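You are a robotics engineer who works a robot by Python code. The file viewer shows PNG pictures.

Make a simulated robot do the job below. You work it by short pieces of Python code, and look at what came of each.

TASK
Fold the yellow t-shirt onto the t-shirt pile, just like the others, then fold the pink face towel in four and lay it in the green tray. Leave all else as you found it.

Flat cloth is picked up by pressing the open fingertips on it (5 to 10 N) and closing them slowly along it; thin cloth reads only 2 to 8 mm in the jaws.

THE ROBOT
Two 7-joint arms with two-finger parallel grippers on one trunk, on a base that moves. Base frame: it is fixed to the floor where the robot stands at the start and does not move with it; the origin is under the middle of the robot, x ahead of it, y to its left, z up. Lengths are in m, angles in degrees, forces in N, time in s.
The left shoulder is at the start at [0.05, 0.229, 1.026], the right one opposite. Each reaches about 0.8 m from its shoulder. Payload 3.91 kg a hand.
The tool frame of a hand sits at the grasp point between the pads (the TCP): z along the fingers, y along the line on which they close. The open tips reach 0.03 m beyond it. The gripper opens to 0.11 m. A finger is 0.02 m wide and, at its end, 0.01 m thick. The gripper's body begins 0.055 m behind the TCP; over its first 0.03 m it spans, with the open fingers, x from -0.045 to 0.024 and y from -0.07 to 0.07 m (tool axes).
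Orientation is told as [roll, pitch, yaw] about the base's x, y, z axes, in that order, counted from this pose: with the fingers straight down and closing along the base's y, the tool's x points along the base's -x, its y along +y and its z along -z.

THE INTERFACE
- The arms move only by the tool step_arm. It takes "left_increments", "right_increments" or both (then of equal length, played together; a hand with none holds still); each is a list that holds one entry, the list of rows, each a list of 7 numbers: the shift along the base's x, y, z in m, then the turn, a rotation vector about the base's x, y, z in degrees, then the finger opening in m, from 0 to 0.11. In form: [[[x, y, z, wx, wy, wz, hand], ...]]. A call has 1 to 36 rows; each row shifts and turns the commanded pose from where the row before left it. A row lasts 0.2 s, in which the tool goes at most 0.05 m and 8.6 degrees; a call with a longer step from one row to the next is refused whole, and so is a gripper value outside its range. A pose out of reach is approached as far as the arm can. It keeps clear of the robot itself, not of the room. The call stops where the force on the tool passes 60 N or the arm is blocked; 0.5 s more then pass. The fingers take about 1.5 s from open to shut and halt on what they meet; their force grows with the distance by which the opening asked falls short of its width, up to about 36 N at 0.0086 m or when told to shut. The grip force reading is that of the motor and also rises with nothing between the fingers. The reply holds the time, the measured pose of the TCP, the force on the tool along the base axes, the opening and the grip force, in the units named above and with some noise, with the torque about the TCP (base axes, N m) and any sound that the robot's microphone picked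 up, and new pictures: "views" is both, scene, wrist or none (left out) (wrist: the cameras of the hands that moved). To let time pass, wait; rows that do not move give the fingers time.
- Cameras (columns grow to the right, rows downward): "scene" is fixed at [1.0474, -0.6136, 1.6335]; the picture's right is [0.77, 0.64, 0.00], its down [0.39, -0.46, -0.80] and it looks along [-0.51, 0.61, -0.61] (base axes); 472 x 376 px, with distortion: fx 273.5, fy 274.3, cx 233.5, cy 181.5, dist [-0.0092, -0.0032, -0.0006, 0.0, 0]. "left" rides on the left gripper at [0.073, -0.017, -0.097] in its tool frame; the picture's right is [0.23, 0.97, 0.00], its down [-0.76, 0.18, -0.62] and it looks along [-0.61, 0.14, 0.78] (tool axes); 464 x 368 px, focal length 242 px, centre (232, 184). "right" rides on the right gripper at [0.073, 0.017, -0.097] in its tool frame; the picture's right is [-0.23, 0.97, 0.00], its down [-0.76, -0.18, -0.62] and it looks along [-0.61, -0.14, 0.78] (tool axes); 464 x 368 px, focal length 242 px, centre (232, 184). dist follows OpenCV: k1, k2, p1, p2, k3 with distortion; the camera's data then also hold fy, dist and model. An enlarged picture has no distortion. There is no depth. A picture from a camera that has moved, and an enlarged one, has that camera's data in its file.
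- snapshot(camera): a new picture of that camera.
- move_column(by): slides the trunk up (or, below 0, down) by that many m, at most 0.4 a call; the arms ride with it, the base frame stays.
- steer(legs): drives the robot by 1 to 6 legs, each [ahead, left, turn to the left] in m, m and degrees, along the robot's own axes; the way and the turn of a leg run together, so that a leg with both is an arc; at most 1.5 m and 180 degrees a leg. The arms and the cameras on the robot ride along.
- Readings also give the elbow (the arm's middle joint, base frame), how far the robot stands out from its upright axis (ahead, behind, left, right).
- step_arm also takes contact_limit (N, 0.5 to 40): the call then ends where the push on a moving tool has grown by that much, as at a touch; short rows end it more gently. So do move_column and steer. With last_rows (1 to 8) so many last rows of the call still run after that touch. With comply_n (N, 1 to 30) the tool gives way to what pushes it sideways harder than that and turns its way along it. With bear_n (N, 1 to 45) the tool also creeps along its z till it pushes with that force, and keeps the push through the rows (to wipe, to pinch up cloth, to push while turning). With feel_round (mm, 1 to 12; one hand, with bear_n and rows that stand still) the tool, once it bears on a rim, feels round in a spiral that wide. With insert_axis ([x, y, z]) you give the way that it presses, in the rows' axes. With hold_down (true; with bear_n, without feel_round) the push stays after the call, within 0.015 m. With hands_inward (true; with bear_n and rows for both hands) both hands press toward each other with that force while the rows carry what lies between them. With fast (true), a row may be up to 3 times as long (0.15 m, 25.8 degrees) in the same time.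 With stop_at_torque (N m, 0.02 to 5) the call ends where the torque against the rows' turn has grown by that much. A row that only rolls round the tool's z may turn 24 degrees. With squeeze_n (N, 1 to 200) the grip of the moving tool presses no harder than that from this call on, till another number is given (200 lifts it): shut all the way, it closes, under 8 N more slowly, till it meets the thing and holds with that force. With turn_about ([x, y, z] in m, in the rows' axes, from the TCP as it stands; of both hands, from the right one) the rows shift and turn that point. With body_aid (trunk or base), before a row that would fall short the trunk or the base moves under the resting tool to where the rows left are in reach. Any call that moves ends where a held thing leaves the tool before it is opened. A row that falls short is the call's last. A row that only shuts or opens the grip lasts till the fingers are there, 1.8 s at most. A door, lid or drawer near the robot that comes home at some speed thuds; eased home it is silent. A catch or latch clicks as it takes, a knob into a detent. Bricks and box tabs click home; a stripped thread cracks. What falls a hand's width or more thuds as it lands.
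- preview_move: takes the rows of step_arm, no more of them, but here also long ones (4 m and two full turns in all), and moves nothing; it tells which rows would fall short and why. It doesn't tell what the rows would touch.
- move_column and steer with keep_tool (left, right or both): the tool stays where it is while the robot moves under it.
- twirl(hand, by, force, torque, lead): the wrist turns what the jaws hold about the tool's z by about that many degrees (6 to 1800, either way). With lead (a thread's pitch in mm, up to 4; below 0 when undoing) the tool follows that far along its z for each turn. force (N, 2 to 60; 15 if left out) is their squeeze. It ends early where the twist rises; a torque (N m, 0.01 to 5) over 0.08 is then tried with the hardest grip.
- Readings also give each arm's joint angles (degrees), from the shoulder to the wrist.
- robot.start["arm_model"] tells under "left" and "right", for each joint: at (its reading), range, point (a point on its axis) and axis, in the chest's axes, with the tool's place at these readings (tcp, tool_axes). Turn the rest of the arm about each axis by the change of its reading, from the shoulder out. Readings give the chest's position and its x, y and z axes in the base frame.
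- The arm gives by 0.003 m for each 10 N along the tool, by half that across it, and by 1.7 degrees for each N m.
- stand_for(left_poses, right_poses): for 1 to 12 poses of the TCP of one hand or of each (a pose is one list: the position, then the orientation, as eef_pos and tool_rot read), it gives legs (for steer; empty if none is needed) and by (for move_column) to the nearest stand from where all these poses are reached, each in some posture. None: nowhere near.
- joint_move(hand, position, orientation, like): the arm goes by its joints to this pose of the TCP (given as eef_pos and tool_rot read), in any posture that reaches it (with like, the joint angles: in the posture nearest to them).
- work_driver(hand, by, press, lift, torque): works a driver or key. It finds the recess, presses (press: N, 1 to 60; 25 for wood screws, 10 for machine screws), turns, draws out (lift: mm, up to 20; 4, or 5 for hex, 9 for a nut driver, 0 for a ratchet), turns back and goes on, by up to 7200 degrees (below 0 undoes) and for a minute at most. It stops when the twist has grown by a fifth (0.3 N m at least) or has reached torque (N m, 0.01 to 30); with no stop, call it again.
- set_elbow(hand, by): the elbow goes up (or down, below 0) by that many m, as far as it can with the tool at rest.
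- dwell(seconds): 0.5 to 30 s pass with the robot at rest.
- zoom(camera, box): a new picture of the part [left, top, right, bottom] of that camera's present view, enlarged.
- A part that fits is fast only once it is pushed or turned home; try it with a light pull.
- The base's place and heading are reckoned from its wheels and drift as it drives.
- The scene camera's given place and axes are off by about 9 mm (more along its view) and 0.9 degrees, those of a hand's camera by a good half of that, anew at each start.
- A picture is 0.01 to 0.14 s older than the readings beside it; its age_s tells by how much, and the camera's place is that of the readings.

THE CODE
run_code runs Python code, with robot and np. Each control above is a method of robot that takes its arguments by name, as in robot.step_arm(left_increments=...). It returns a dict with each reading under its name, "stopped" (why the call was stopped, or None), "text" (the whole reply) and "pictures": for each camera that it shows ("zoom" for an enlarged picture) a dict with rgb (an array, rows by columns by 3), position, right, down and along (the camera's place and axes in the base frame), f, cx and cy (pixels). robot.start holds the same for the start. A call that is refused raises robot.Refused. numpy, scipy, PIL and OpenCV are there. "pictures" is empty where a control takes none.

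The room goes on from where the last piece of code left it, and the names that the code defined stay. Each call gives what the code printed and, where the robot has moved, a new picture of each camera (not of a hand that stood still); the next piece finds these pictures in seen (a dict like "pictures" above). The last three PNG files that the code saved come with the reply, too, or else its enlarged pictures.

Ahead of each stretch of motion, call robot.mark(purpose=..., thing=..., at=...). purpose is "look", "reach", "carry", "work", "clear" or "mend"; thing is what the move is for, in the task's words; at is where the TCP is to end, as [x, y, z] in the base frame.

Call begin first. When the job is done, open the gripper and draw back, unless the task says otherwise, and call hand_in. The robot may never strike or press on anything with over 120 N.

Request:
begin()

```text
The code runs in /workdir/runs/start0.
clock: 0.0
left_eef_pos: [0.4066, 0.3288, 0.9835]
left_tool_rot: [-0.3, -0.3, 0.5]
left_ft_force: [0.0, 0.0, 0.0]
left_wrist_torque: [0.0, 0.0, 0.0]
left_opening: 0.1102
left_grasp_force: 0.0
left_joint angles: [137.1, 63.8, -120.7, 106.3, -68.0, 96.4, -141.2]
left_elbow: [0.1611, 0.5001, 1.1299]
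right_eef_pos: [0.4732, 0.002, 0.9424]
right_tool_rot: [-0.1, -0.4, 0.4]
right_ft_force: [0.0, 0.0, 0.0]
right_wrist_torque: [0.0, 0.0, 0.0]
right_opening: 0.1102
right_grasp_force: 0.0
right_joint angles: [102.0, 11.3, -86.9, 80.1, -79.7, 97.2, -110.6]
right_elbow: [0.3511, -0.27, 1.0912]
trunk travel left (down, up): [-0.246, 0.257]
robot x, y, heading: [-0.0013, 0.0041, 0.0]
stands out: [0.52, 0.3, 0.57, 0.33]
chest position: [0.0001, 0.0001, 1.0258]
chest axes: [[1.0, 0.0, 0.0], [0.0, 1.0, 0.0], [0.0, 0.0, 1.0]]
at 0 s; pictures: scene, right, left
```

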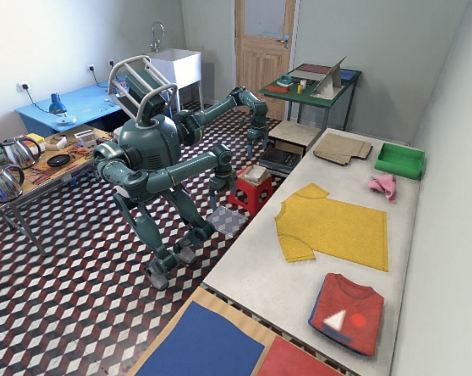

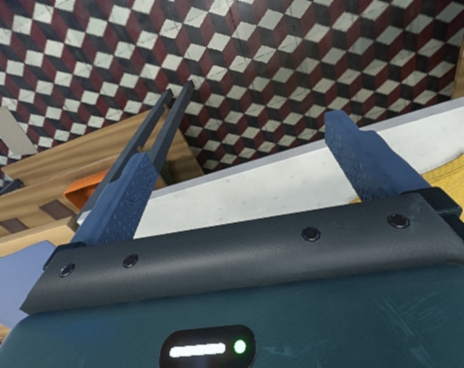

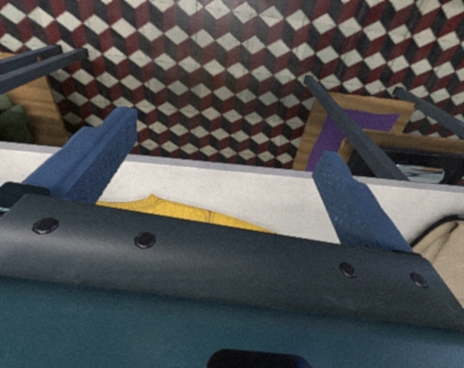

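```python
import numpy as np, cv2
from PIL import Image
print(robot.start.keys())
p=robot.start['pictures']['scene']
print({k:v for k,v in p.items() if k!='rgb'})
z1=robot.zoom(camera='scene',box=[260,165,410,285])
z2=robot.zoom(camera='scene',box=[290,260,410,370])
z3=robot.zoom(camera='scene',box=[345,130,435,210])
for z in (z1,z2,z3):
    q=z['pictures']['zoom']; print({k:v for k,v in q.items() if k!='rgb'}, q['rgb'].shape)
```

```text
dict_keys(['stopped', 'text', 'clock', 'left_eef_pos', 'left_tool_rot', 'left_ft_force', 'left_wrist_torque', 'left_opening', 'left_grasp_force', 'left_joint angles', 'left_elbow', 'right_eef_pos', 'right_tool_rot', 'right_ft_force', 'right_wrist_torque', 'right_opening', 'right_grasp_force', 'right_joint angles', 'right_elbow', 'trunk travel left (down, up)', 'robot x, y, heading', 'stands out', 'chest position', 'chest axes', 'pictures', 'arm_model'])
{'position': array([ 1.0474, -0.6136,  1.6335]), 'right': array([0.765, 0.644, 0.   ]), 'down': array([ 0.3905, -0.4639, -0.7952]), 'along': array([-0.5121,  0.6084, -0.6064]), 'f': 273.5, 'cx': 233.5, 'cy': 181.5, 'fy': 274.3, 'dist': array([-0.0092, -0.0032, -0.0006,  0.    ,  0.    ]), 'model': 'radial', 'age_s': 0.028}
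{'position': array([ 1.0474, -0.6136,  1.6335]), 'right': array([0.765, 0.644, 0.   ]), 'down': array([ 0.3905, -0.4639, -0.7952]), 'along': array([-0.5121,  0.6084, -0.6064]), 'f': 853.8, 'cx': -82.9, 'cy': 51.4, 'age_s': 0.028} (376, 472, 3)
{'position': array([ 1.0474, -0.6136,  1.6335]), 'right': array([0.765, 0.644, 0.   ]), 'down': array([ 0.3905, -0.4639, -0.7952]), 'along': array([-0.5121,  0.6084, -0.6064]), 'f': 919.3, 'cx': -159.5, 'cy': -263.6, 'age_s': 0.028} (376, 472, 3)
{'position': array([ 1.0474, -0.6136,  1.6335]), 'right': array([0.765, 0.644, 0.   ]), 'down': array([ 0.3905, -0.4639, -0.7952]), 'along': array([-0.5121,  0.6084, -0.6064]), 'f': 1281.0, 'cx': -500.6, 'cy': 241.6, 'age_s': 0.028} (376, 472, 3)
at 0 s; pictures: 002_zoom.png, 003_zoom.png, 004_zoom.png
```

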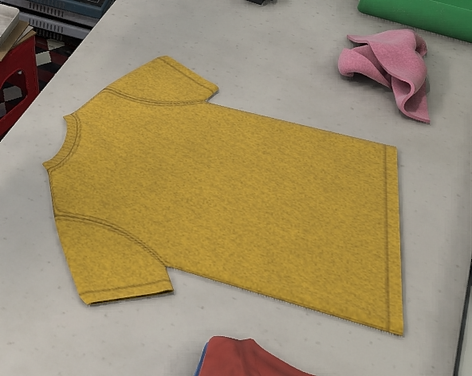

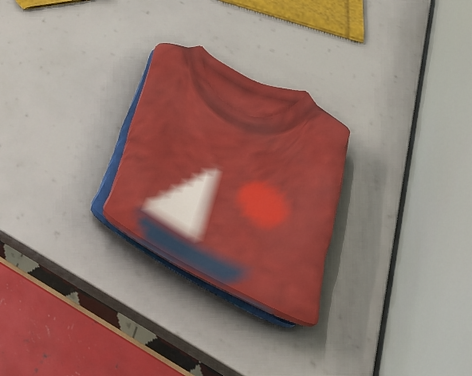

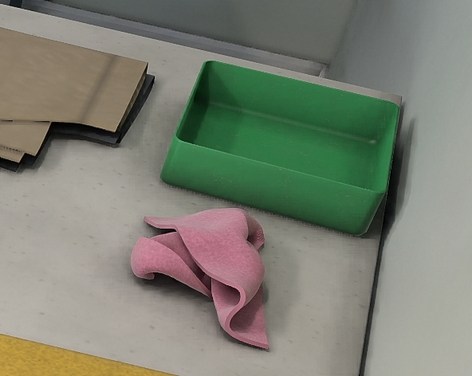

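```python
def ray(p,u,v):
    if 'dist' in p and p.get('dist') is not None:
        K=np.array([[p['f'],0,p['cx']],[0,p.get('fy',p['f']),p['cy']],[0,0,1]])
        x,y=cv2.undistortPoints(np.array([[[u,v]]],float),K,np.array(p['dist'],float))[0,0]
    else:
        x=(u-p['cx'])/p['f']; y=(v-p['cy'])/p.get('fy',p['f'])
    d=np.array(p['along'])+x*np.array(p['right'])+y*np.array(p['down'])
    return np.array(p['position'],float), d/np.linalg.norm(d)
def onz(p,u,v,z):
    o,d=ray(p,u,v); return o+d*(z-o[2])/d[2]
def proj(p,P):
    P=np.asarray(P,float); q=P-np.array(p['position'])
    zc=q@np.array(p['along']); x=(q@np.array(p['right']))/zc; y=(q@np.array(p['down']))/zc
    if p.get('dist') is not None:
        k1,k2,p1,p2,k3=p['dist']; r2=x*x+y*y; f=1+k1*r2+k2*r2**2+k3*r2**3
        x,y=x*f+2*p1*x*y+p2*(r2+2*x*x), y*f+p1*(r2+2*y*y)+2*p2*x*y
    return np.stack([p['cx']+p['f']*x,p['cy']+p.get('fy',p['f'])*y],-1)
def tri(obs):
    A=np.zeros((3,3));b=np.zeros(3)
    rs=[ray(*o) for o in obs]
    for o,d in rs:
        M=np.eye(3)-np.outer(d,d);A+=M;b+=M@o
    P=np.linalg.solve(A,b)
    return P,[float(np.linalg.norm(np.cross(P-o,d))) for o,d in rs]
zl=robot.zoom(camera='left',box=[90,150,300,260])['pictures']['zoom']
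zr=robot.zoom(camera='right',box=[330,90,464,230])['pictures']['zoom']
zs=robot.zoom(camera='scene',box=[260,170,340,240])['pictures']['zoom']
for q in (zl,zr,zs): print({k:v for k,v in q.items() if k!='rgb'})
```

```text
{'position': array([0.3334, 0.3121, 1.0806]), 'right': array([-0.2351,  0.972 , -0.0069]), 'down': array([0.7561, 0.1873, 0.6271]), 'along': array([ 0.6108,  0.1422, -0.779 ]), 'f': 534.1, 'cx': 313.8, 'cy': 137.6, 'age_s': 0.031}
{'position': array([0.3991, 0.019 , 1.0397]), 'right': array([2.204e-01, 9.754e-01, 2.000e-04]), 'down': array([ 0.7578, -0.1714,  0.6296]), 'along': array([ 0.6141, -0.1386, -0.777 ]), 'f': 635.4, 'cx': -145.8, 'cy': 247.1, 'age_s': 0.038}
{'position': array([ 1.0474, -0.6136,  1.6335]), 'right': array([0.765, 0.644, 0.   ]), 'down': array([ 0.3905, -0.4639, -0.7952]), 'along': array([-0.5121,  0.6084, -0.6064]), 'f': 1472.0, 'cx': -122.6, 'cy': 61.4, 'age_s': 0.028}
at 0 s; pictures: 005_zoom.png, 006_zoom.png, 007_zoom.png
```

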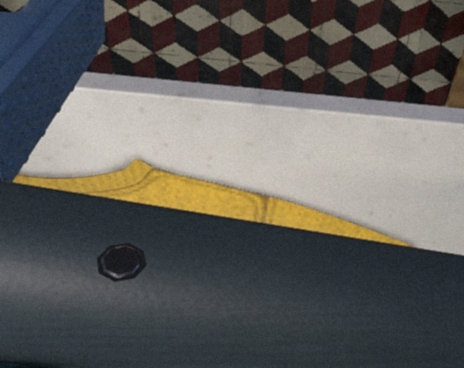

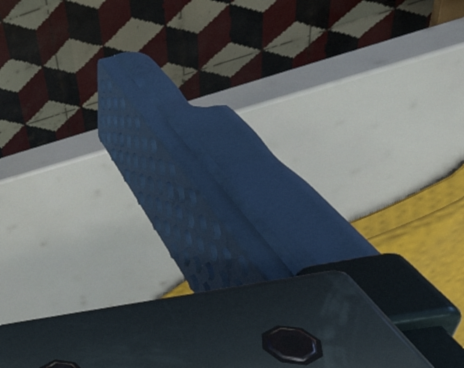

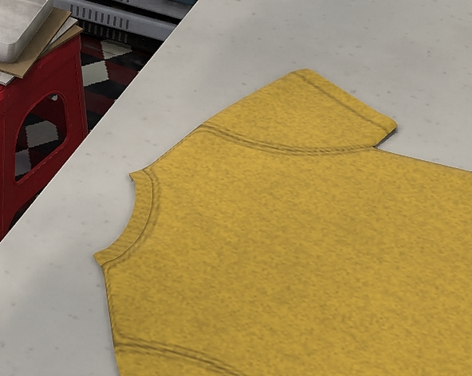

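```python
print(tri([(zl,139,158),(zs,131,173)]))
print(tri([(zl,268,196),(zs,203,124)]))
def topdown(p,z,x0,x1,y0,y1,res=0.001,grid=0.05,name=None,labels=True):
    # image: up = +x, left = +y
    xs=np.arange(x1,x0,-res); ys=np.arange(y1,y0,-res)
    X,Y=np.meshgrid(xs,ys,indexing='ij')
    P=np.stack([X,Y,np.full_like(X,z)],-1)
    uv=proj(p,P).astype(np.float32)
    zc=(P-np.array(p['position']))@np.array(p['along'])
    uv[zc<=0.01]=-10
    im=cv2.remap(np.ascontiguousarray(p['rgb']),uv[...,0],uv[...,1],cv2.INTER_CUBIC)
    if grid:
        ov=im.copy()
        for x in np.arange(np.ceil(x0/grid)*grid,x1,grid):
            r=int(round((x1-x)/res)); cv2.line(ov,(0,r),(im.shape[1],r),(0,255,255),1)
        for y in np.arange(np.ceil(y0/grid)*grid,y1,grid):
            c=int(round((y1-y)/res)); cv2.line(ov,(c,0),(c,im.shape[0]),(0,255,255),1)
        im=cv2.addWeighted(ov,0.3,im,0.7,0)
        for x in np.arange(np.ceil(x0/grid)*grid,x1,grid):
            r=int(round((x1-x)/res)); cv2.putText(im,'%.2f'%x,(2,r-2),0,0.38,(0,0,255),1)
        for y in np.arange(np.ceil(y0/grid)*grid,y1,grid):
            c=int(round((y1-y)/res)); cv2.putText(im,'%.2f'%y,(c+2,12),0,0.38,(0,0,255),1)
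    if name: Image.fromarray(im).save(name)
    return im
```

```text
(array([0.60594129, 0.24783274, 0.79419991]), [0.00010142610235367155, 0.00010142610235365053])
(array([0.62019546, 0.34389907, 0.79519944]), [0.00012804147062471145, 0.00012804147062474614])
at 0 s; pictures: none, as the robot has not moved
```

```python
ZT=0.79
zz=robot.zoom(camera='scene',box=[200,120,440,376])['pictures']['zoom']
topdown(zz,ZT,0.45,1.3,-0.5,1.0,res=0.0015,grid=0.1,name='a.png')
zz2=robot.zoom(camera='scene',box=[265,175,400,280])['pictures']['zoom']
topdown(zz2,ZT+0.003,0.5,1.2,-0.12,0.55,res=0.0008,name='b.png')
zz3=robot.zoom(camera='scene',box=[295,265,395,365])['pictures']['zoom']
topdown(zz3,ZT+0.03,0.75,1.2,-0.4,0.05,res=0.0006,name='c.png')
```

```text
at 0 s; pictures: a.png, b.png, c.png
```

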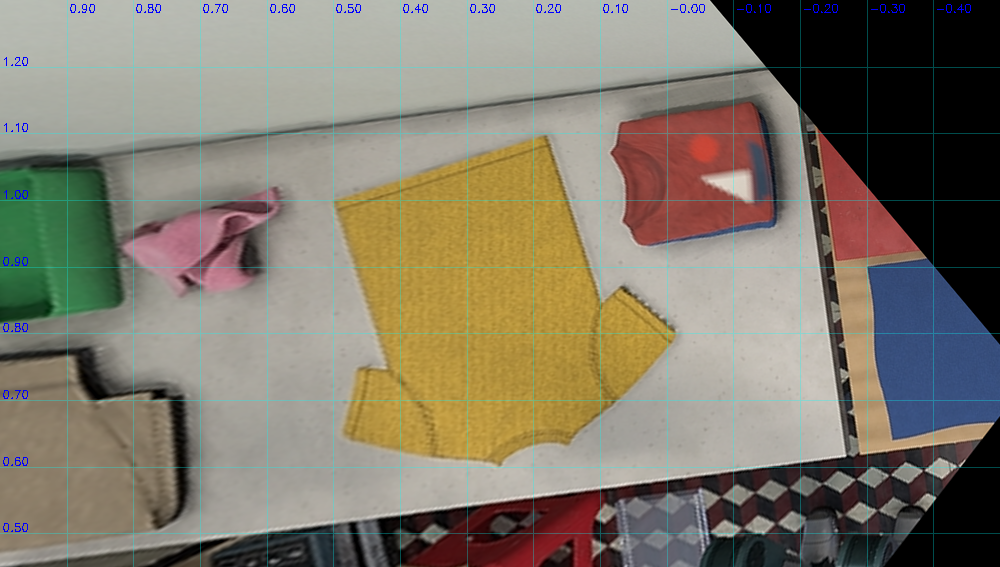

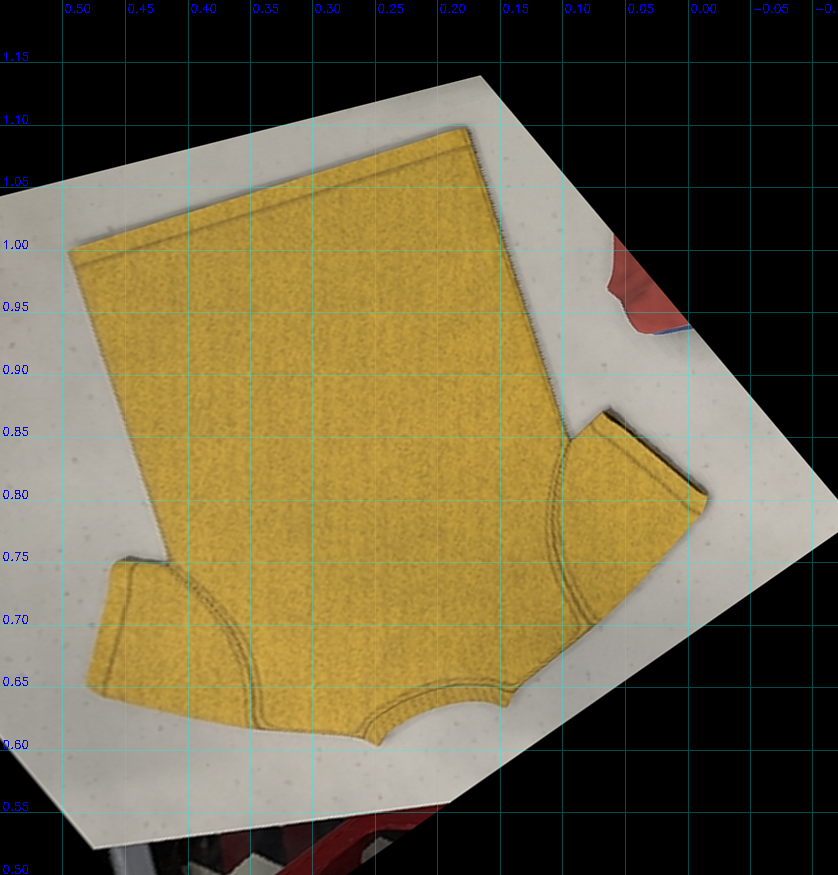

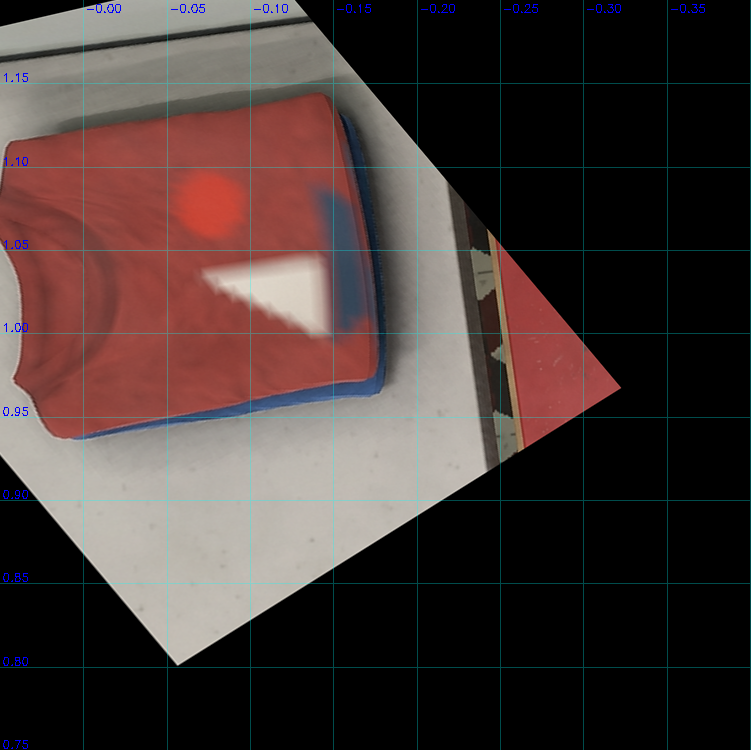

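```python
zf=robot.zoom(camera='scene',box=[120,130,320,310])['pictures']['zoom']
Image.fromarray(zf['rgb']).resize((944,752),Image.LANCZOS).save('a.png')
topdown(robot.start['pictures']['scene'],0.0,-0.7,0.9,-0.7,1.7,res=0.003,grid=0.2,name='b.png')
zp=robot.zoom(camera='scene',box=[300,295,380,360])['pictures']['zoom']
Image.fromarray(zp['rgb']).resize((944,752),Image.LANCZOS).save('c.png')
print(robot.start['arm_model'])
print(robot.start['text'])
```

```text
{'left': {'at': [137.12, 63.78, -120.65, 106.28, -67.95, 96.41, -141.16], 'range': [[-66.0, 170.0], [-23.0, 147.0], [-147.0, 147.0], [2.0, 144.0], [-164.0, 164.0], [-115.0, 115.0], [-172.0, 172.0]], 'point': [[0.05, 0.1646, 0.0], [0.05, 0.229, 0.0], [0.078, 0.3124, 0.0301], [0.1612, 0.4995, 0.1047], [0.2467, 0.4554, 0.1236], [0.4055, 0.3297, 0.1479], [0.4058, 0.3294, 0.0929]], 'axis': [[0.0, -1.0, 0.0], [-0.7328, 0.0, 0.6805], [-0.3006, -0.8971, -0.3237], [0.3191, 0.2253, -0.9206], [-0.7785, 0.6163, -0.119], [0.6208, 0.784, -0.0008], [-0.0053, 0.0052, 1.0]], 'slides': [False, False, False, False, False, False, False], 'tcp': [0.4065, 0.3287, -0.0421], 'tool_axes': [[-1.0, -0.0081, -0.0053], [-0.0081, 1.0, -0.0052], [0.0053, -0.0052, -1.0]]}, 'right': {'at': [102.0, 11.25, -86.94, 80.07, -79.66, 97.19, -110.62], 'range': [[-66.0, 170.0], [-23.0, 147.0], [-147.0, 147.0], [2.0, 144.0], [-164.0, 164.0], [-115.0, 115.0], [-172.0, 172.0]], 'point': [[0.05, -0.1646, 0.0], [0.05, -0.229, 0.0], [0.1392, -0.2471, 0.019], [0.351, -0.2699, 0.0651], [0.4021, -0.1877, 0.0809], [0.4719, 0.0022, 0.1067], [0.4723, 0.0021, 0.0517]], 'axis': [[0.0, -1.0, 0.0], [0.208, 0.0, -0.9781], [0.9593, -0.1951, 0.204], [-0.2179, -0.0523, 0.9746], [0.3422, 0.9311, 0.1265], [-0.9383, 0.3458, -0.0071], [0.0071, -0.0012, -1.0]], 'slides': [False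, False, False, False, False, False, False], 'tcp': [0.4733, 0.002, -0.0833], 'tool_axes': [[-1.0, -0.0069, -0.0071], [-0.0069, 1.0, -0.0012], [0.0071, -0.0012, -1.0]]}}
clock: 0.0
left_eef_pos: [0.4066, 0.3288, 0.9835]
left_tool_rot: [-0.3, -0.3, 0.5]
left_ft_force: [0.0, 0.0, 0.0]
left_wrist_torque: [0.0, 0.0, 0.0]
left_opening: 0.1102
left_grasp_force: 0.0
left_joint angles: [137.1, 63.8, -120.7, 106.3, -68.0, 96.4, -141.2]
left_elbow: [0.1611, 0.5001, 1.1299]
right_eef_pos: [0.4732, 0.002, 0.9424]
right_tool_rot: [-0.1, -0.4, 0.4]
right_ft_force: [0.0, 0.0, 0.0]
right_wrist_torque: [0.0, 0.0, 0.0]
right_opening: 0.1102
right_grasp_force: 0.0
right_joint angles: [102.0, 11.3, -86.9, 80.1, -79.7, 97.2, -110.6]
right_elbow: [0.3511, -0.27, 1.0912]
trunk travel left (down, up): [-0.246, 0.257]
robot x, y, heading: [-0.0013, 0.0041, 0.0]
stands out: [0.52, 0.3, 0.57, 0.33]
chest position: [0.0001, 0.0001, 1.0258]
chest axes: [[1.0, 0.0, 0.0], [0.0, 1.0, 0.0], [0.0, 0.0, 1.0]]
at 0 s; pictures: a.png, b.png, c.png
```

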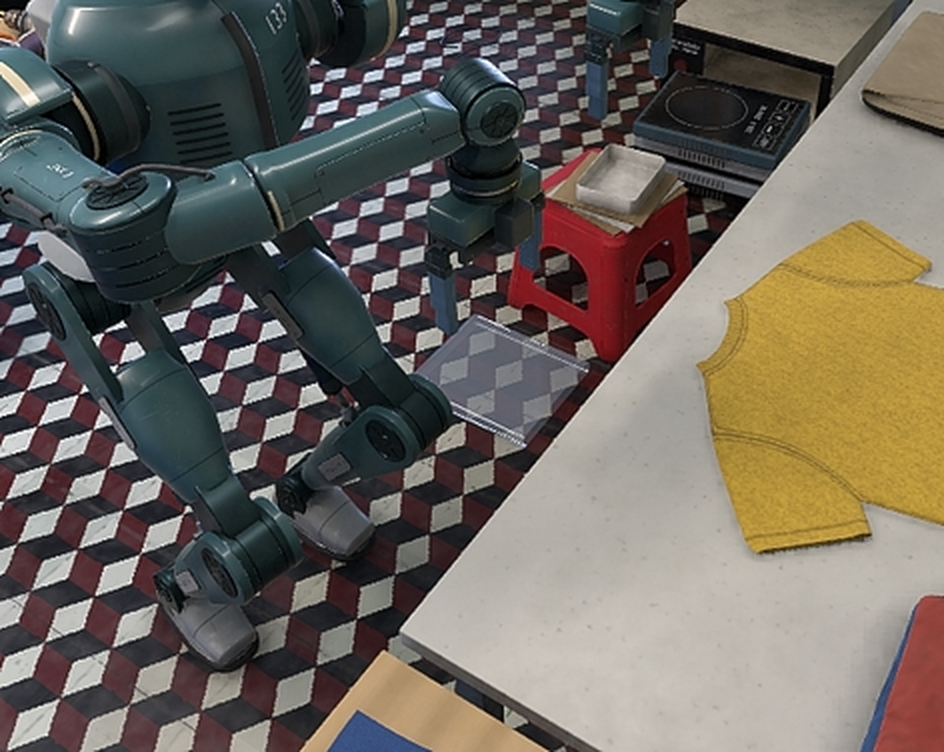

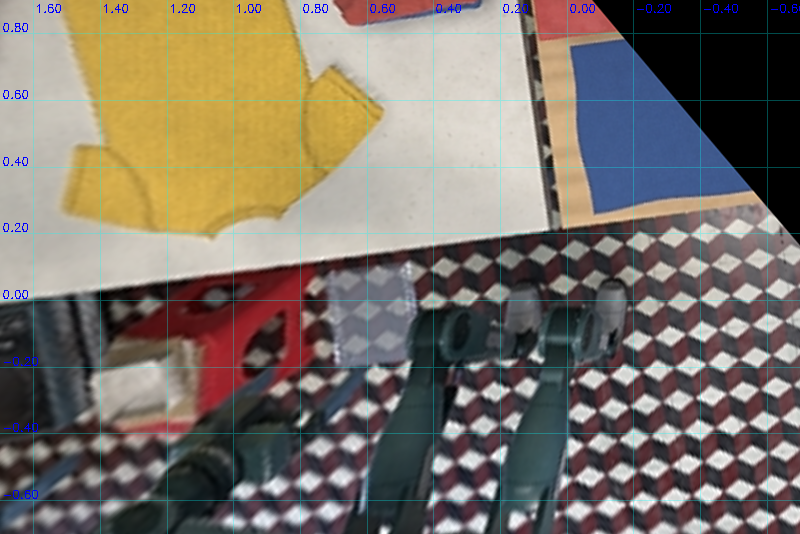

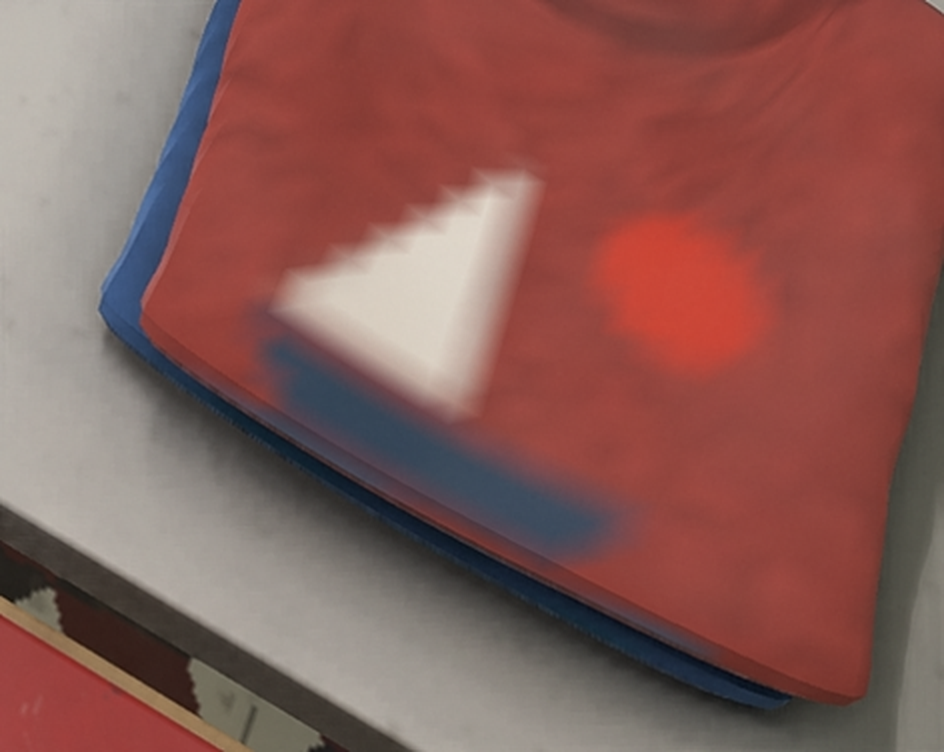

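```python
def ony(p,u,v,y):
    o,d=ray(p,u,v); return o+d*(y-o[1])/d[1]
zt=robot.zoom(camera='scene',box=[90,50,240,260])['pictures']['zoom']
im=cv2.resize(zt['rgb'],None,fx=2.5,fy=2.5,interpolation=cv2.INTER_CUBIC)
for x in (0,0.1,0.15,0.2):
    pts=proj(zt,[[x,0,z] for z in np.arange(0.3,1.3,0.1)])*2.5
    for q,z in zip(pts,np.arange(0.3,1.3,0.1)):
        cv2.circle(im,tuple(int(a) for a in q),3,(255,255,0) if x!=0.1 else (255,0,0),-1)
        if x==0.2: cv2.putText(im,'%.1f'%z,tuple(int(a)+4 for a in q),0,0.5,(255,255,0),1)
Image.fromarray(im).save('a.png')
for u,v in [(248,60),(272,135)]: print(ony(zf,u/2,v/2,0))
print('table corner',onz(zf,401/2,632/2,ZT),'edge',onz(zf,912/2,5/2,ZT))
```

```text
[0.14667452 0.         1.03690785]
[0.16754446 0.         0.95192268]
table corner [ 0.61973483 -0.26867065  0.79      ] edge [0.44850389 1.05316256 0.79      ]
at 0 s; pictures: a.png
```

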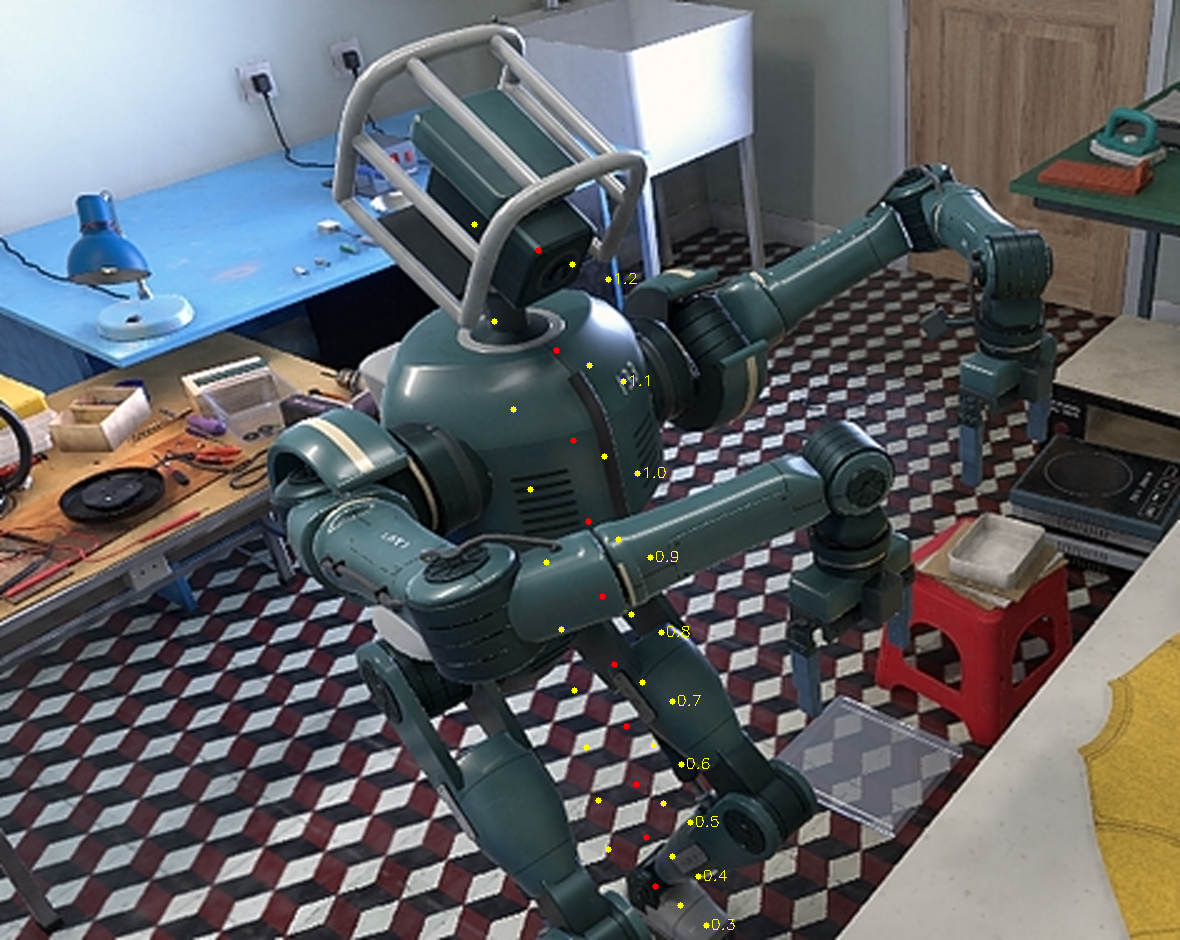

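```python
pl=robot.start['pictures']['left']; pr=robot.start['pictures']['right']
topdown(pl,0.0,0.2,1.4,-1.0,1.8,res=0.0025,grid=0.2,name='a.png')
topdown(pr,0.0,0.2,1.4,-1.4,1.4,res=0.0025,grid=0.2,name='b.png')
Image.fromarray(np.vstack([cv2.resize(pl['rgb'][:220],None,fx=2.2,fy=2.2,interpolation=cv2.INTER_CUBIC),cv2.resize(pr['rgb'][:260],None,fx=2.2,fy=2.2,interpolation=cv2.INTER_CUBIC)])).save('c.png')
```

```text
at 0 s; pictures: a.png, b.png, c.png
```

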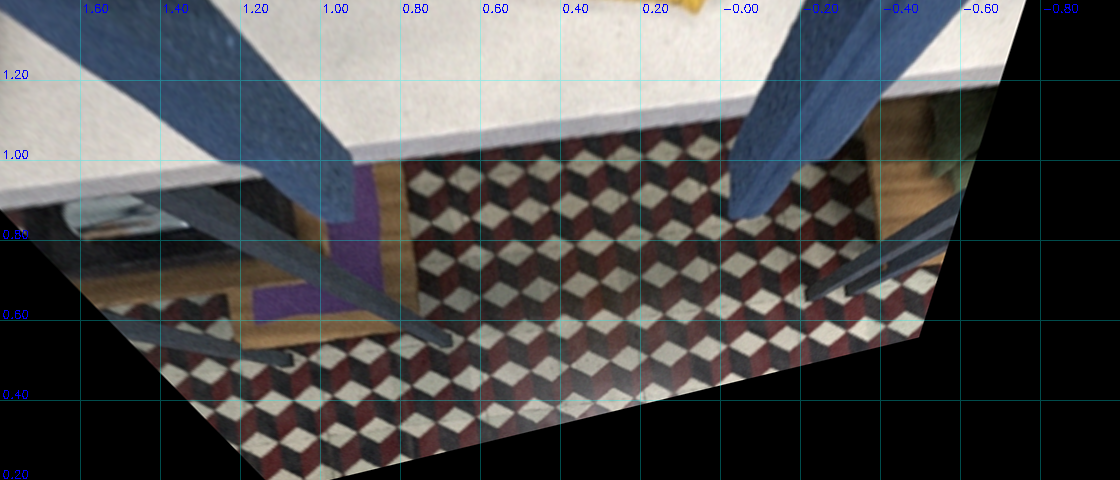

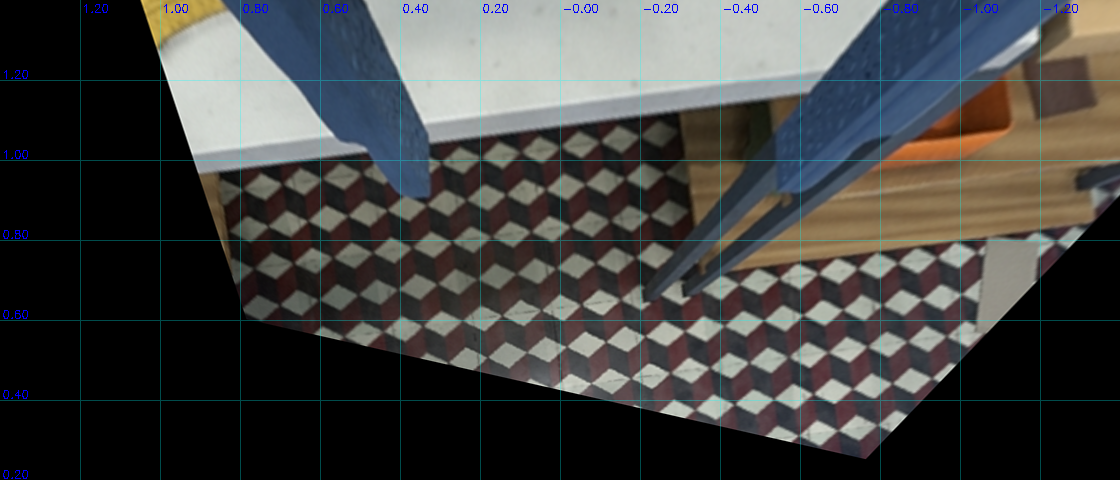

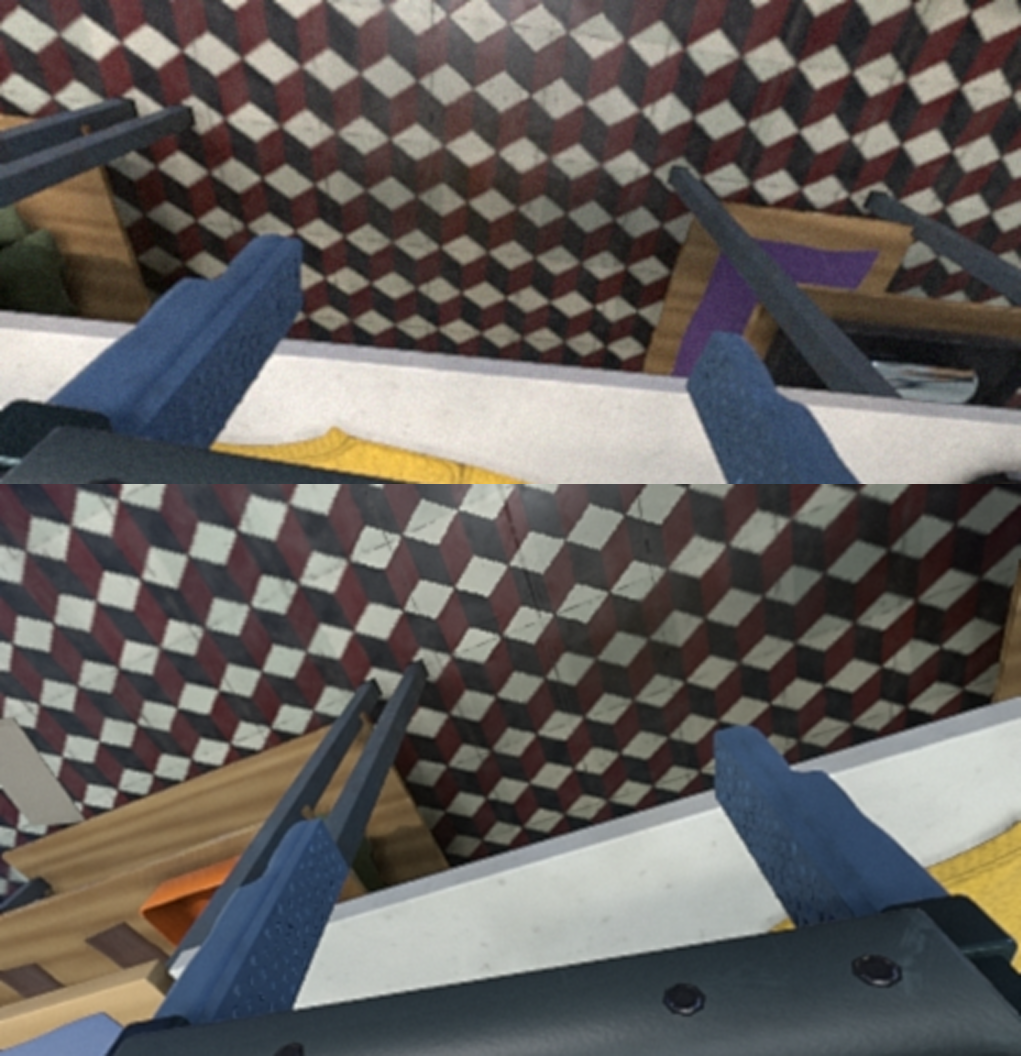

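```python
from scipy.spatial.transform import Rotation as Rot
from scipy.optimize import least_squares
AM=robot.start['arm_model']
R0=np.diag([-1.,1,-1])
def rpy2R(rpy): return Rot.from_euler('xyz',rpy,degrees=True).as_matrix()@R0
def R2rpy(R): return Rot.from_matrix(R@R0.T).as_euler('xyz',degrees=True)
def rv(axis,deg):
    a=np.array(axis,float); a/=np.linalg.norm(a); return Rot.from_rotvec(a*np.radians(deg)).as_matrix()
def rod(a,t):
    K=np.array([[0,-a[2],a[1]],[a[2],0,-a[0]],[-a[1],a[0],0]]); return np.eye(3)+np.sin(t)*K+(1-np.cos(t))*K@K
_M={h:dict(at=np.array(AM[h]['at']),pt=np.array(AM[h]['point']),ax=np.array([np.array(a)/np.linalg.norm(a) for a in AM[h]['axis']]),tcp=np.array(AM[h]['tcp']),T=np.array(AM[h]['tool_axes']).T,rg=np.array(AM[h]['range'])) for h in AM}
def fk(h,q,stand=(0,0,0,1.026)):
    m=_M[h]; R=np.eye(3); t=np.zeros(3); pts=[]
    for i in range(7):
        pts.append(R@m['pt'][i]+t)
        Ri=rod(m['ax'][i],np.radians(q[i]-m['at'][i])); ti=m['pt'][i]-Ri@m['pt'][i]
        t=R@ti+t; R=R@Ri
    B=rod([0,0,1],np.radians(stand[2])); b=np.array([stand[0],stand[1],stand[3]])
    return B@(R@m['tcp']+t)+b, B@R@m['T'], np.array(pts)@B.T+b
def ik(h,p,R,q0,stand,wreg=0.0003):
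    m=_M[h]; q0=np.clip(q0,m['rg'][:,0]+1.1,m['rg'][:,1]-1.1)
    def f(q):
        a,b,_=fk(h,q,stand)
        return np.r_[(a-p)*10,Rot.from_matrix(b@R.T).as_rotvec()*2,wreg*(q-q0)]
    s=least_squares(f,q0,bounds=(m['rg'][:,0]+1,m['rg'][:,1]-1),max_nfev=60)
    return s.x,np.linalg.norm(s.fun[:3])/10,np.degrees(np.linalg.norm(s.fun[3:6])/2)
def segd(a,b,c,d):
    s=np.linspace(0,1,15)[:,None]; A=a+(b-a)*s; C=c+(d-c)*s
    return np.linalg.norm(A[:,None]-C[None],axis=2).min()
def caps(h,q,stand):
    p,R,P=fk(h,q,stand); z=R[:,2]; y=R[:,1]; x=R[:,0]
    return [(P[1],P[3],0.055),(P[3],P[5],0.045),(P[5],p-0.09*z,0.045),(p-0.075*z-0.01*x-0.04*y,p-0.075*z-0.01*x+0.04*y,0.035),(p-0.097*z+0.073*x,p-0.12*z+0.05*x,0.02),(p-0.05*z,p+0.02*z,0.02)]
def clear(ql,qr,stand):
    A=caps('left',ql,stand);B=caps('right',qr,stand)
    d=min(segd(a[0],a[1],b[0],b[1])-a[2]-b[2] for a in A for b in B)
    f=np.array([np.cos(np.radians(stand[2])),np.sin(np.radians(stand[2])),0]); c=np.array([stand[0],stand[1],stand[3]])+0.02*f
    dc=min(segd(a[0],a[1],c-[0,0,0.08],c+[0,0,0.05])-a[2]-0.155 for a in A[1:]+B[1:])
    return round(d,3),round(dc,3)
O=np.array([0.6195,0.1965,0]); TH=18.0
U=np.array([np.cos(np.radians(TH)),np.sin(np.radians(TH)),0]); V=np.array([-U[1],U[0],0]); Z=np.array([0,0,1.])
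def S(u,v,z=ZT): return O+u*U+v*V+z*Z
def ori(yaw,fwd=0,side=0):
    # yaw of the closing frame; fwd: fingers point forward (along yaw) ; side: fingers point to the left
    f=np.array([np.cos(np.radians(yaw)),np.sin(np.radians(yaw)),0]); l=np.array([-f[1],f[0],0])
    return rv(f,side)@rv(l,-fwd)@rv(Z,yaw)@R0
def tip2tcp(t,R): return t-0.03*R[:,2]
qL0=np.array(robot.start['left_joint angles']); qR0=np.array(robot.start['right_joint angles'])
def check(stand,seq,ql=None,qr=None):
    ql=qL0 if ql is None else ql; qr=qR0 if qr is None else qr
    for (tl,Rl,tr,Rr) in seq:
        ql,e1,a1=ik('left',tip2tcp(tl,Rl),Rl,ql,stand); qr,e2,a2=ik('right',tip2tcp(tr,Rr),Rr,qr,stand)
        print('L',ql.round(0),round(e1,3),round(a1),'R',qr.round(0),round(e2,3),round(a2),clear(ql,qr,stand))
seq=[(S(.43,.135),ori(18,10),S(.125,.22),ori(18)),
     (S(.43,.0875,ZT+.05),ori(18,10,15),S(.125,.0875,ZT+.11),ori(18,0,15)),
     (S(.43,.04),ori(18,15,30),S(.125,-.04),ori(18,0,30)),
     (S(.43,-.135),ori(18,25,0),S(.125,-.22),ori(18)),
     (S(.43,-.0875,ZT+.05),ori(18,20,-15),S(.125,-.0875,ZT+.11),ori(18,0,-15)),
     (S(.43,-.04),ori(18,15,-30),S(.125,.04),ori(18,0,-30))]
for st in [(0.35,0.34,-20,1.026),(0.37,0.32,-25,1.06),(0.36,0.33,-15,1.06)]:
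    print(st); check(st,seq)
```

```text
(0.35, 0.34, -20, 1.026)
L [ 111.   44. -126.   83.  -82.   68. -108.] 0.0 0 R [  86.  -22.  -90.   84.  -94.   90. -112.] 0.004 1 (np.float64(0.075), np.float64(0.072))
L [ 110.   25. -125.   63.  -76.   86. -113.] 0.0 0 R [  88.    3.  -72.   93.  -81.   96. -126.] 0.0 0 (np.float64(0.131), np.float64(0.116))
L [  95.    3. -130.   33.  -80.   93. -121.] 0.0 0 R [  71.   23.  -71.   87.  -81.   88. -156.] 0.0 0 (np.float64(0.141), np.float64(0.211))
L [  88.  -13. -123.    8.  -80.   69. -118.] 0.008 2 R [  82.   28.  -80.   79.  -98.   94. -168.] 0.0 0 (np.float64(0.124), np.float64(0.159))
L [  93.   -7. -114.    3.  -71.   75. -129.] 0.029 8 R [  95.   13.  -81.   93.  -96.  110. -140.] 0.0 0 (np.float64(0.069), np.float64(0.178))
L [  87.    3. -102.    3.  -62.   71. -144.] 0.058 15 R [  87.  -12.  -96.   89. -107.  112. -119.] 0.0 0 (np.float64(-0.02), np.float64(0.098))
(0.37, 0.32, -25, 1.06)
L [ 112.   58. -130.   94.  -90.   66. -103.] 0.0 0 R [  74.  -22.  -90.   89. -106.   89. -113.] 0.026 7 (np.float64(0.084), np.float64(0.056))
L [ 112.   39. -128.   79.  -82.   83. -105.] 0.0 0 R [  80.   -5.  -71.   93.  -90.   98. -126.] 0.0 0 (np.float64(0.143), np.float64(0.093))
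L [  99.   19. -131.   58.  -83.   89. -107.] 0.0 0 R [  64.   15.  -69.   86.  -89.   89. -156.] 0.0 0 (np.float64(0.143), np.float64(0.203))
L [  95.    7. -125.   44.  -87.   66.  -97.] 0.0 0 R [  76.   21.  -78.   79. -104.   94. -166.] 0.0 0 (np.float64(0.127), np.float64(0.223))
L [ 106.   30. -122.   74.  -90.   56.  -88.] 0.0 0 R [  88.    5.  -78.   93. -103.  112. -138.] 0.0 0 (np.float64(0.136), np.float64(0.159))
L [ 101.   47. -122.   87.  -97.   36.  -86.] 0.0 0 R [  79.  -20.  -96.   85. -115.  113. -120.] 0.0 0 (np.float64(0.103), np.float64(0.081))
(0.36, 0.33, -15, 1.06)
L [ 105.   38. -125.   80.  -83.   64. -108.] 0.0 0 R [  88.  -21.  -98.   85.  -91.   83. -107.] 0.0 0 (np.float64(0.077), np.float64(0.075))
L [ 105.   19. -124.   60.  -77.   83. -113.] 0.0 0 R [  91.   10.  -81.  101.  -80.   86. -122.] 0.0 0 (np.float64(0.13), np.float64(0.104))
L [  88.   -6. -130.   20.  -82.   92. -126.] 0.0 0 R [  73.   32.  -81.   95.  -78.   77. -154.] 0.0 0 (np.float64(0.13), np.float64(0.182))
L [  85.  -17. -122.    8.  -83.   65. -117.] 0.014 3 R [  83.   37.  -89.   88.  -95.   86. -162.] 0.0 0 (np.float64(0.123), np.float64(0.142))
L [  89.  -12. -112.    3.  -73.   70. -129.] 0.025 6 R [  97.   19.  -89.  101.  -92.  103. -132.] 0.0 0 (np.float64(0.072), np.float64(0.162))
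L [  83.   -1. -100.    3.  -63.   66. -145.] 0.053 13 R [  88.  -10. -103.   92. -103.  106. -111.] 0.0 0 (np.float64(-0.014), np.float64(0.095))
at 0 s; pictures: none, as the robot has not moved
```

```python
def ikm(h,p,R,stand,q0=None):
    # IK that favours joint margin and an elbow out to the side
    m=_M[h]; q0=(qL0 if h=='left' else qR0) if q0 is None else q0
    lo,hi=m['rg'][:,0],m['rg'][:,1]
    def f(q):
        a,b,P=fk(h,q,stand)
        mar=np.minimum(q-lo,hi-q)
        return np.r_[(a-p)*30,Rot.from_matrix(b@R.T).as_rotvec()*6,0.0001*(q-q0),0.002*np.maximum(0,15-mar),0.1*max(0,0.95-P[3][2])]
    s=least_squares(f,np.clip(q0,lo+1.1,hi-1.1),bounds=(lo+0.5,hi-0.5),max_nfev=80)
    q=s.x
    return q,np.linalg.norm(s.fun[:3])/30,np.minimum(q-lo,hi-q).min()
def check(stand,seq):
    for (tl,Rl,tr,Rr) in seq:
        ql,e1,a1=ikm('left',tip2tcp(tl,Rl),Rl,stand); qr,e2,a2=ikm('right',tip2tcp(tr,Rr),Rr,stand)
        c=clear(ql,qr,stand)
        print('L',ql.round(0),'%.3f %.0f'%(e1,a1),'R',qr.round(0),'%.3f %.0f'%(e2,a2),'clr %.3f %.3f'%c,'elb z %.2f %.2f'%(fk('left',ql,stand)[2][3][2],fk('right',qr,stand)[2][3][2]))
seq=[(S(.43,.135),ori(18,10),S(.125,.22),ori(18,10)),
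     (S(.43,.0875,ZT+.05),ori(18,15,15),S(.125,.0875,ZT+.11),ori(18,0,15)),
     (S(.43,.04),ori(18,25,30),S(.125,-.04),ori(18,0,30)),
     (S(.43,-.135),ori(18,30,0),S(.125,-.22),ori(18)),
     (S(.43,-.0875,ZT+.05),ori(18,20,-15),S(.125,-.0875,ZT+.11),ori(18,0,-15)),
     (S(.43,-.04),ori(18,15,-30),S(.125,.04),ori(18,0,-25))]
for st in [(0.37,0.33,-18,1.026),(0.38,0.31,-17,1.026),(0.37,0.35,-20,1.026)]:
    print(st); check(st,seq)
```

```text
(0.37, 0.33, -18, 1.026)
L [ 111.   45. -126.   87.  -83.   68. -106.] 0.000 21 R [  84.  -21.  -90.   95. -105.   90. -101.] 0.000 2 clr 0.058 0.042 elb z 1.10 1.00
L [ 113.   26. -126.   74.  -81.   83. -106.] 0.000 21 R [  95.    7.  -79.   99.  -75.   88. -122.] 0.000 27 clr 0.130 0.095 elb z 1.12 1.06
L [ 102.    8. -131.   57.  -88.   88. -106.] 0.000 16 R [  77.   29.  -81.   95.  -75.   79. -153.] 0.000 19 clr 0.127 0.204 elb z 1.08 0.97
L [  92.   -8. -117.   27.  -94.   70. -104.] 0.000 15 R [  90.   34.  -93.   88.  -90.   87. -162.] 0.000 10 clr 0.122 0.175 elb z 1.03 1.03
L [ 102.   18. -111.   62.  -89.   62.  -96.] 0.000 36 R [ 107.   16.  -93.  100.  -84.  100. -134.] 0.000 15 clr 0.132 0.164 elb z 1.08 1.11
L [ 101.   35. -118.   80.  -89.   39.  -92.] 0.000 29 R [  96.  -10. -101.   95.  -94.  100. -112.] 0.000 13 clr 0.124 0.080 elb z 1.07 1.05
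(0.38, 0.31, -17, 1.026)
L [ 112.   47. -126.   90.  -84.   68. -106.] 0.000 21 R [  83.  -22.  -90.   94. -106.   91.  -99.] 0.004 1 clr 0.050 0.040 elb z 1.10 0.99
L [ 114.   29. -126.   78.  -82.   83. -105.] 0.000 21 R [  95.    5.  -79.  100.  -76.   87. -118.] 0.000 28 clr 0.132 0.081 elb z 1.13 1.06
L [ 103.   11. -131.   63.  -90.   87. -103.] 0.000 16 R [  77.   29.  -82.   99.  -76.   77. -148.] 0.000 24 clr 0.129 0.185 elb z 1.08 0.97
L [  94.   -2. -117.   40.  -97.   70.  -98.] 0.000 21 R [  91.   35.  -94.   93.  -89.   86. -157.] 0.000 15 clr 0.122 0.194 elb z 1.04 1.03
L [ 105.   20. -116.   67.  -87.   60.  -94.] 0.000 31 R [ 107.   15.  -93.  101.  -83.  100. -130.] 0.000 15 clr 0.133 0.146 elb z 1.10 1.12
L [ 101.   38. -117.   83.  -91.   39.  -92.] 0.000 30 R [  96.  -12. -101.   95.  -93.  101. -109.] 0.000 11 clr 0.115 0.069 elb z 1.07 1.05
(0.37, 0.35, -20, 1.026)
L [ 112.   45. -126.   88.  -84.   68. -103.] 0.000 21 R [  84.  -19.  -90.   98. -105.   90. -102.] 0.000 4 clr 0.066 0.035 elb z 1.10 1.00
L [ 113.   27. -126.   74.  -81.   83. -104.] 0.000 21 R [  94.    8.  -79.   99.  -75.   89. -125.] 0.000 26 clr 0.134 0.100 elb z 1.12 1.05
L [ 101.    7. -131.   56.  -88.   89. -105.] 0.000 16 R [  77.   28.  -81.   93.  -74.   81. -156.] 0.000 16 clr 0.128 0.215 elb z 1.07 0.97
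L [  90.   -9. -112.   21.  -99.   72. -106.] 0.000 14 R [  90.   33.  -93.   85.  -90.   87. -166.] 0.000 6 clr 0.122 0.169 elb z 1.02 1.02
L [ 104.   17. -115.   61.  -87.   61.  -94.] 0.000 32 R [ 106.   17.  -93.   99.  -86.  100. -137.] 0.000 15 clr 0.133 0.174 elb z 1.09 1.11
L [ 101.   35. -117.   80.  -91.   40.  -89.] 0.000 30 R [  97.   -8. -102.   97.  -95.  100. -114.] 0.000 15 clr 0.132 0.083 elb z 1.07 1.06
at 0 s; pictures: none, as the robot has not moved
```

```python
seq=[(S(.43,.135),ori(18,10),S(.135,.22),ori(18,0)),
     (S(.43,.135),ori(18,10),S(.135,.22),ori(18,-10)),
     (S(.43,-.135),ori(18,30,0),S(.135,-.22),ori(18)),
     (S(.43,-.135),ori(10,32,0),S(.135,-.22),ori(18,10))]
for st in [(0.37,0.35,-15,1.026),(0.375,0.35,-17,1.026)]:
    print(st); check(st,seq)
def pose(t,R): return list(map(float,np.r_[tip2tcp(t,R),R2rpy(R)]))
print(robot.stand_for(left_poses=[pose(S(.43,.135),ori(18,10)),pose(S(.43,-.135),ori(18,30))],right_poses=[pose(S(.135,.22),ori(18)),pose(S(.135,-.22),ori(18))]))
```

```text
(0.37, 0.35, -15, 1.026)
L [ 109.   37. -124.   82.  -81.   68. -106.] 0.000 23 R [  86.  -17.  -90.   89.  -93.   91. -107.] 0.000 6 clr 0.081 0.062 elb z 1.10 1.01
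L [ 109.   37. -124.   82.  -81.   68. -106.] 0.000 23 R [  86.  -20.  -90.   79.  -85.   94. -114.] 0.000 3 clr 0.085 0.084 elb z 1.10 1.01
L [  86.  -20.  -94.    8. -115.   69. -114.] 0.009 3 R [  90.   39.  -93.   88.  -90.   87. -164.] 0.000 8 clr 0.111 0.131 elb z 1.00 1.03
L [  86.  -17.  -99.   13. -111.   67. -118.] 0.000 6 R [  95.   46. -100.   97.  -91.   74. -161.] 0.000 11 clr 0.131 0.141 elb z 1.00 1.04
(0.375, 0.35, -17, 1.026)
L [ 110.   41. -125.   86.  -82.   68. -104.] 0.000 22 R [  86.  -19.  -90.   89.  -94.   91. -107.] 0.000 4 clr 0.077 0.058 elb z 1.10 1.01
L [ 110.   41. -125.   86.  -82.   68. -104.] 0.000 22 R [  86.  -22.  -90.   78.  -85.   95. -114.] 0.000 1 clr 0.083 0.080 elb z 1.10 1.00
L [  86.  -18.  -98.    8. -111.   71. -113.] 0.002 5 R [  90.   37.  -93.   87.  -90.   87. -164.] 0.000 8 clr 0.112 0.137 elb z 1.00 1.02
L [  92.   -8. -115.   31.  -98.   66. -107.] 0.000 15 R [  95.   43. -100.   97.  -91.   74. -161.] 0.000 11 clr 0.134 0.174 elb z 1.03 1.04
{'stopped': None, 'text': 'legs: None\nby: None', 'legs': None, 'by': None, 'pictures': {}}
at 0 s; pictures: scene
```

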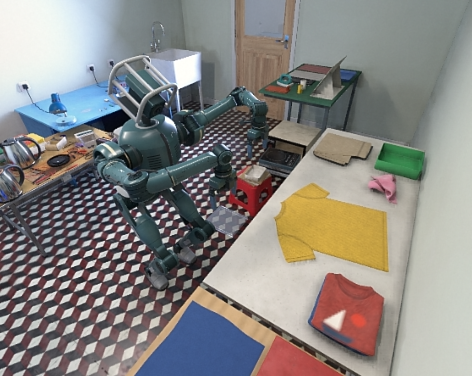

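```python
def leg_to(cur,goal):
    th=np.radians(goal[2]-cur[2]); c,s=np.cos(np.radians(cur[2])),np.sin(np.radians(cur[2]))
    d=np.array([[c,s],[-s,c]])@(np.array(goal[:2])-np.array(cur[:2]))
    if abs(th)>1e-4:
        A=np.array([[np.sin(th),-(1-np.cos(th))],[1-np.cos(th),np.sin(th)]])/th
        d=np.linalg.solve(A,d)
    return [float(d[0]),float(d[1]),float(np.degrees(th))]
lg=leg_to(robot.start['robot x, y, heading'],(0.38,0.34,-17)); print(lg)
robot.mark(purpose='reach',thing='yellow t-shirt',at=[0.865,0.535,0.98])
r=robot.steer(legs=[lg]); print(r['text']); last=r
```

```text
[0.32866682478591486, 0.3899991399668427, -17.0]
clock: 8.2
left_eef_pos: [0.8497, 0.5339, 0.9836]
left_tool_rot: [-0.3, -0.3, -16.1]
left_ft_force: [-0.1, 0.3, 0.0]
left_wrist_torque: [-0.04, -0.02, 0.0]
left_opening: 0.1102
left_grasp_force: 0.1
left_joint angles: [137.1, 63.8, -120.7, 106.3, -68.0, 96.4, -141.2]
left_elbow: [0.663, 0.767, 1.1299]
right_eef_pos: [0.8206, 0.2015, 0.9422]
right_tool_rot: [-0.1, -0.4, -16.1]
right_ft_force: [0.1, -0.1, 0.2]
right_wrist_torque: [0.02, 0.02, 0.01]
right_opening: 0.1102
right_grasp_force: 0.1
right_joint angles: [102.0, 11.3, -86.9, 80.1, -79.7, 97.2, -110.6]
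right_elbow: [0.6262, -0.0239, 1.091]
trunk travel left (down, up): [-0.246, 0.257]
robot x, y, heading: [0.3618, 0.3335, -16.7]
stands out: [0.52, 0.3, 0.57, 0.33]
chest position: [0.3665, 0.3345, 1.0258]
chest axes: [[0.9587, -0.2843, 0.0], [0.2843, 0.9587, 0.0], [0.0, 0.0, 1.0]]
stops so far: 1
stopped in leg 1: the robot was blocked (the scanner: something stands in the base's way); the commanded pose is now the measured one
at 8 s; pictures: scene, right, left
```

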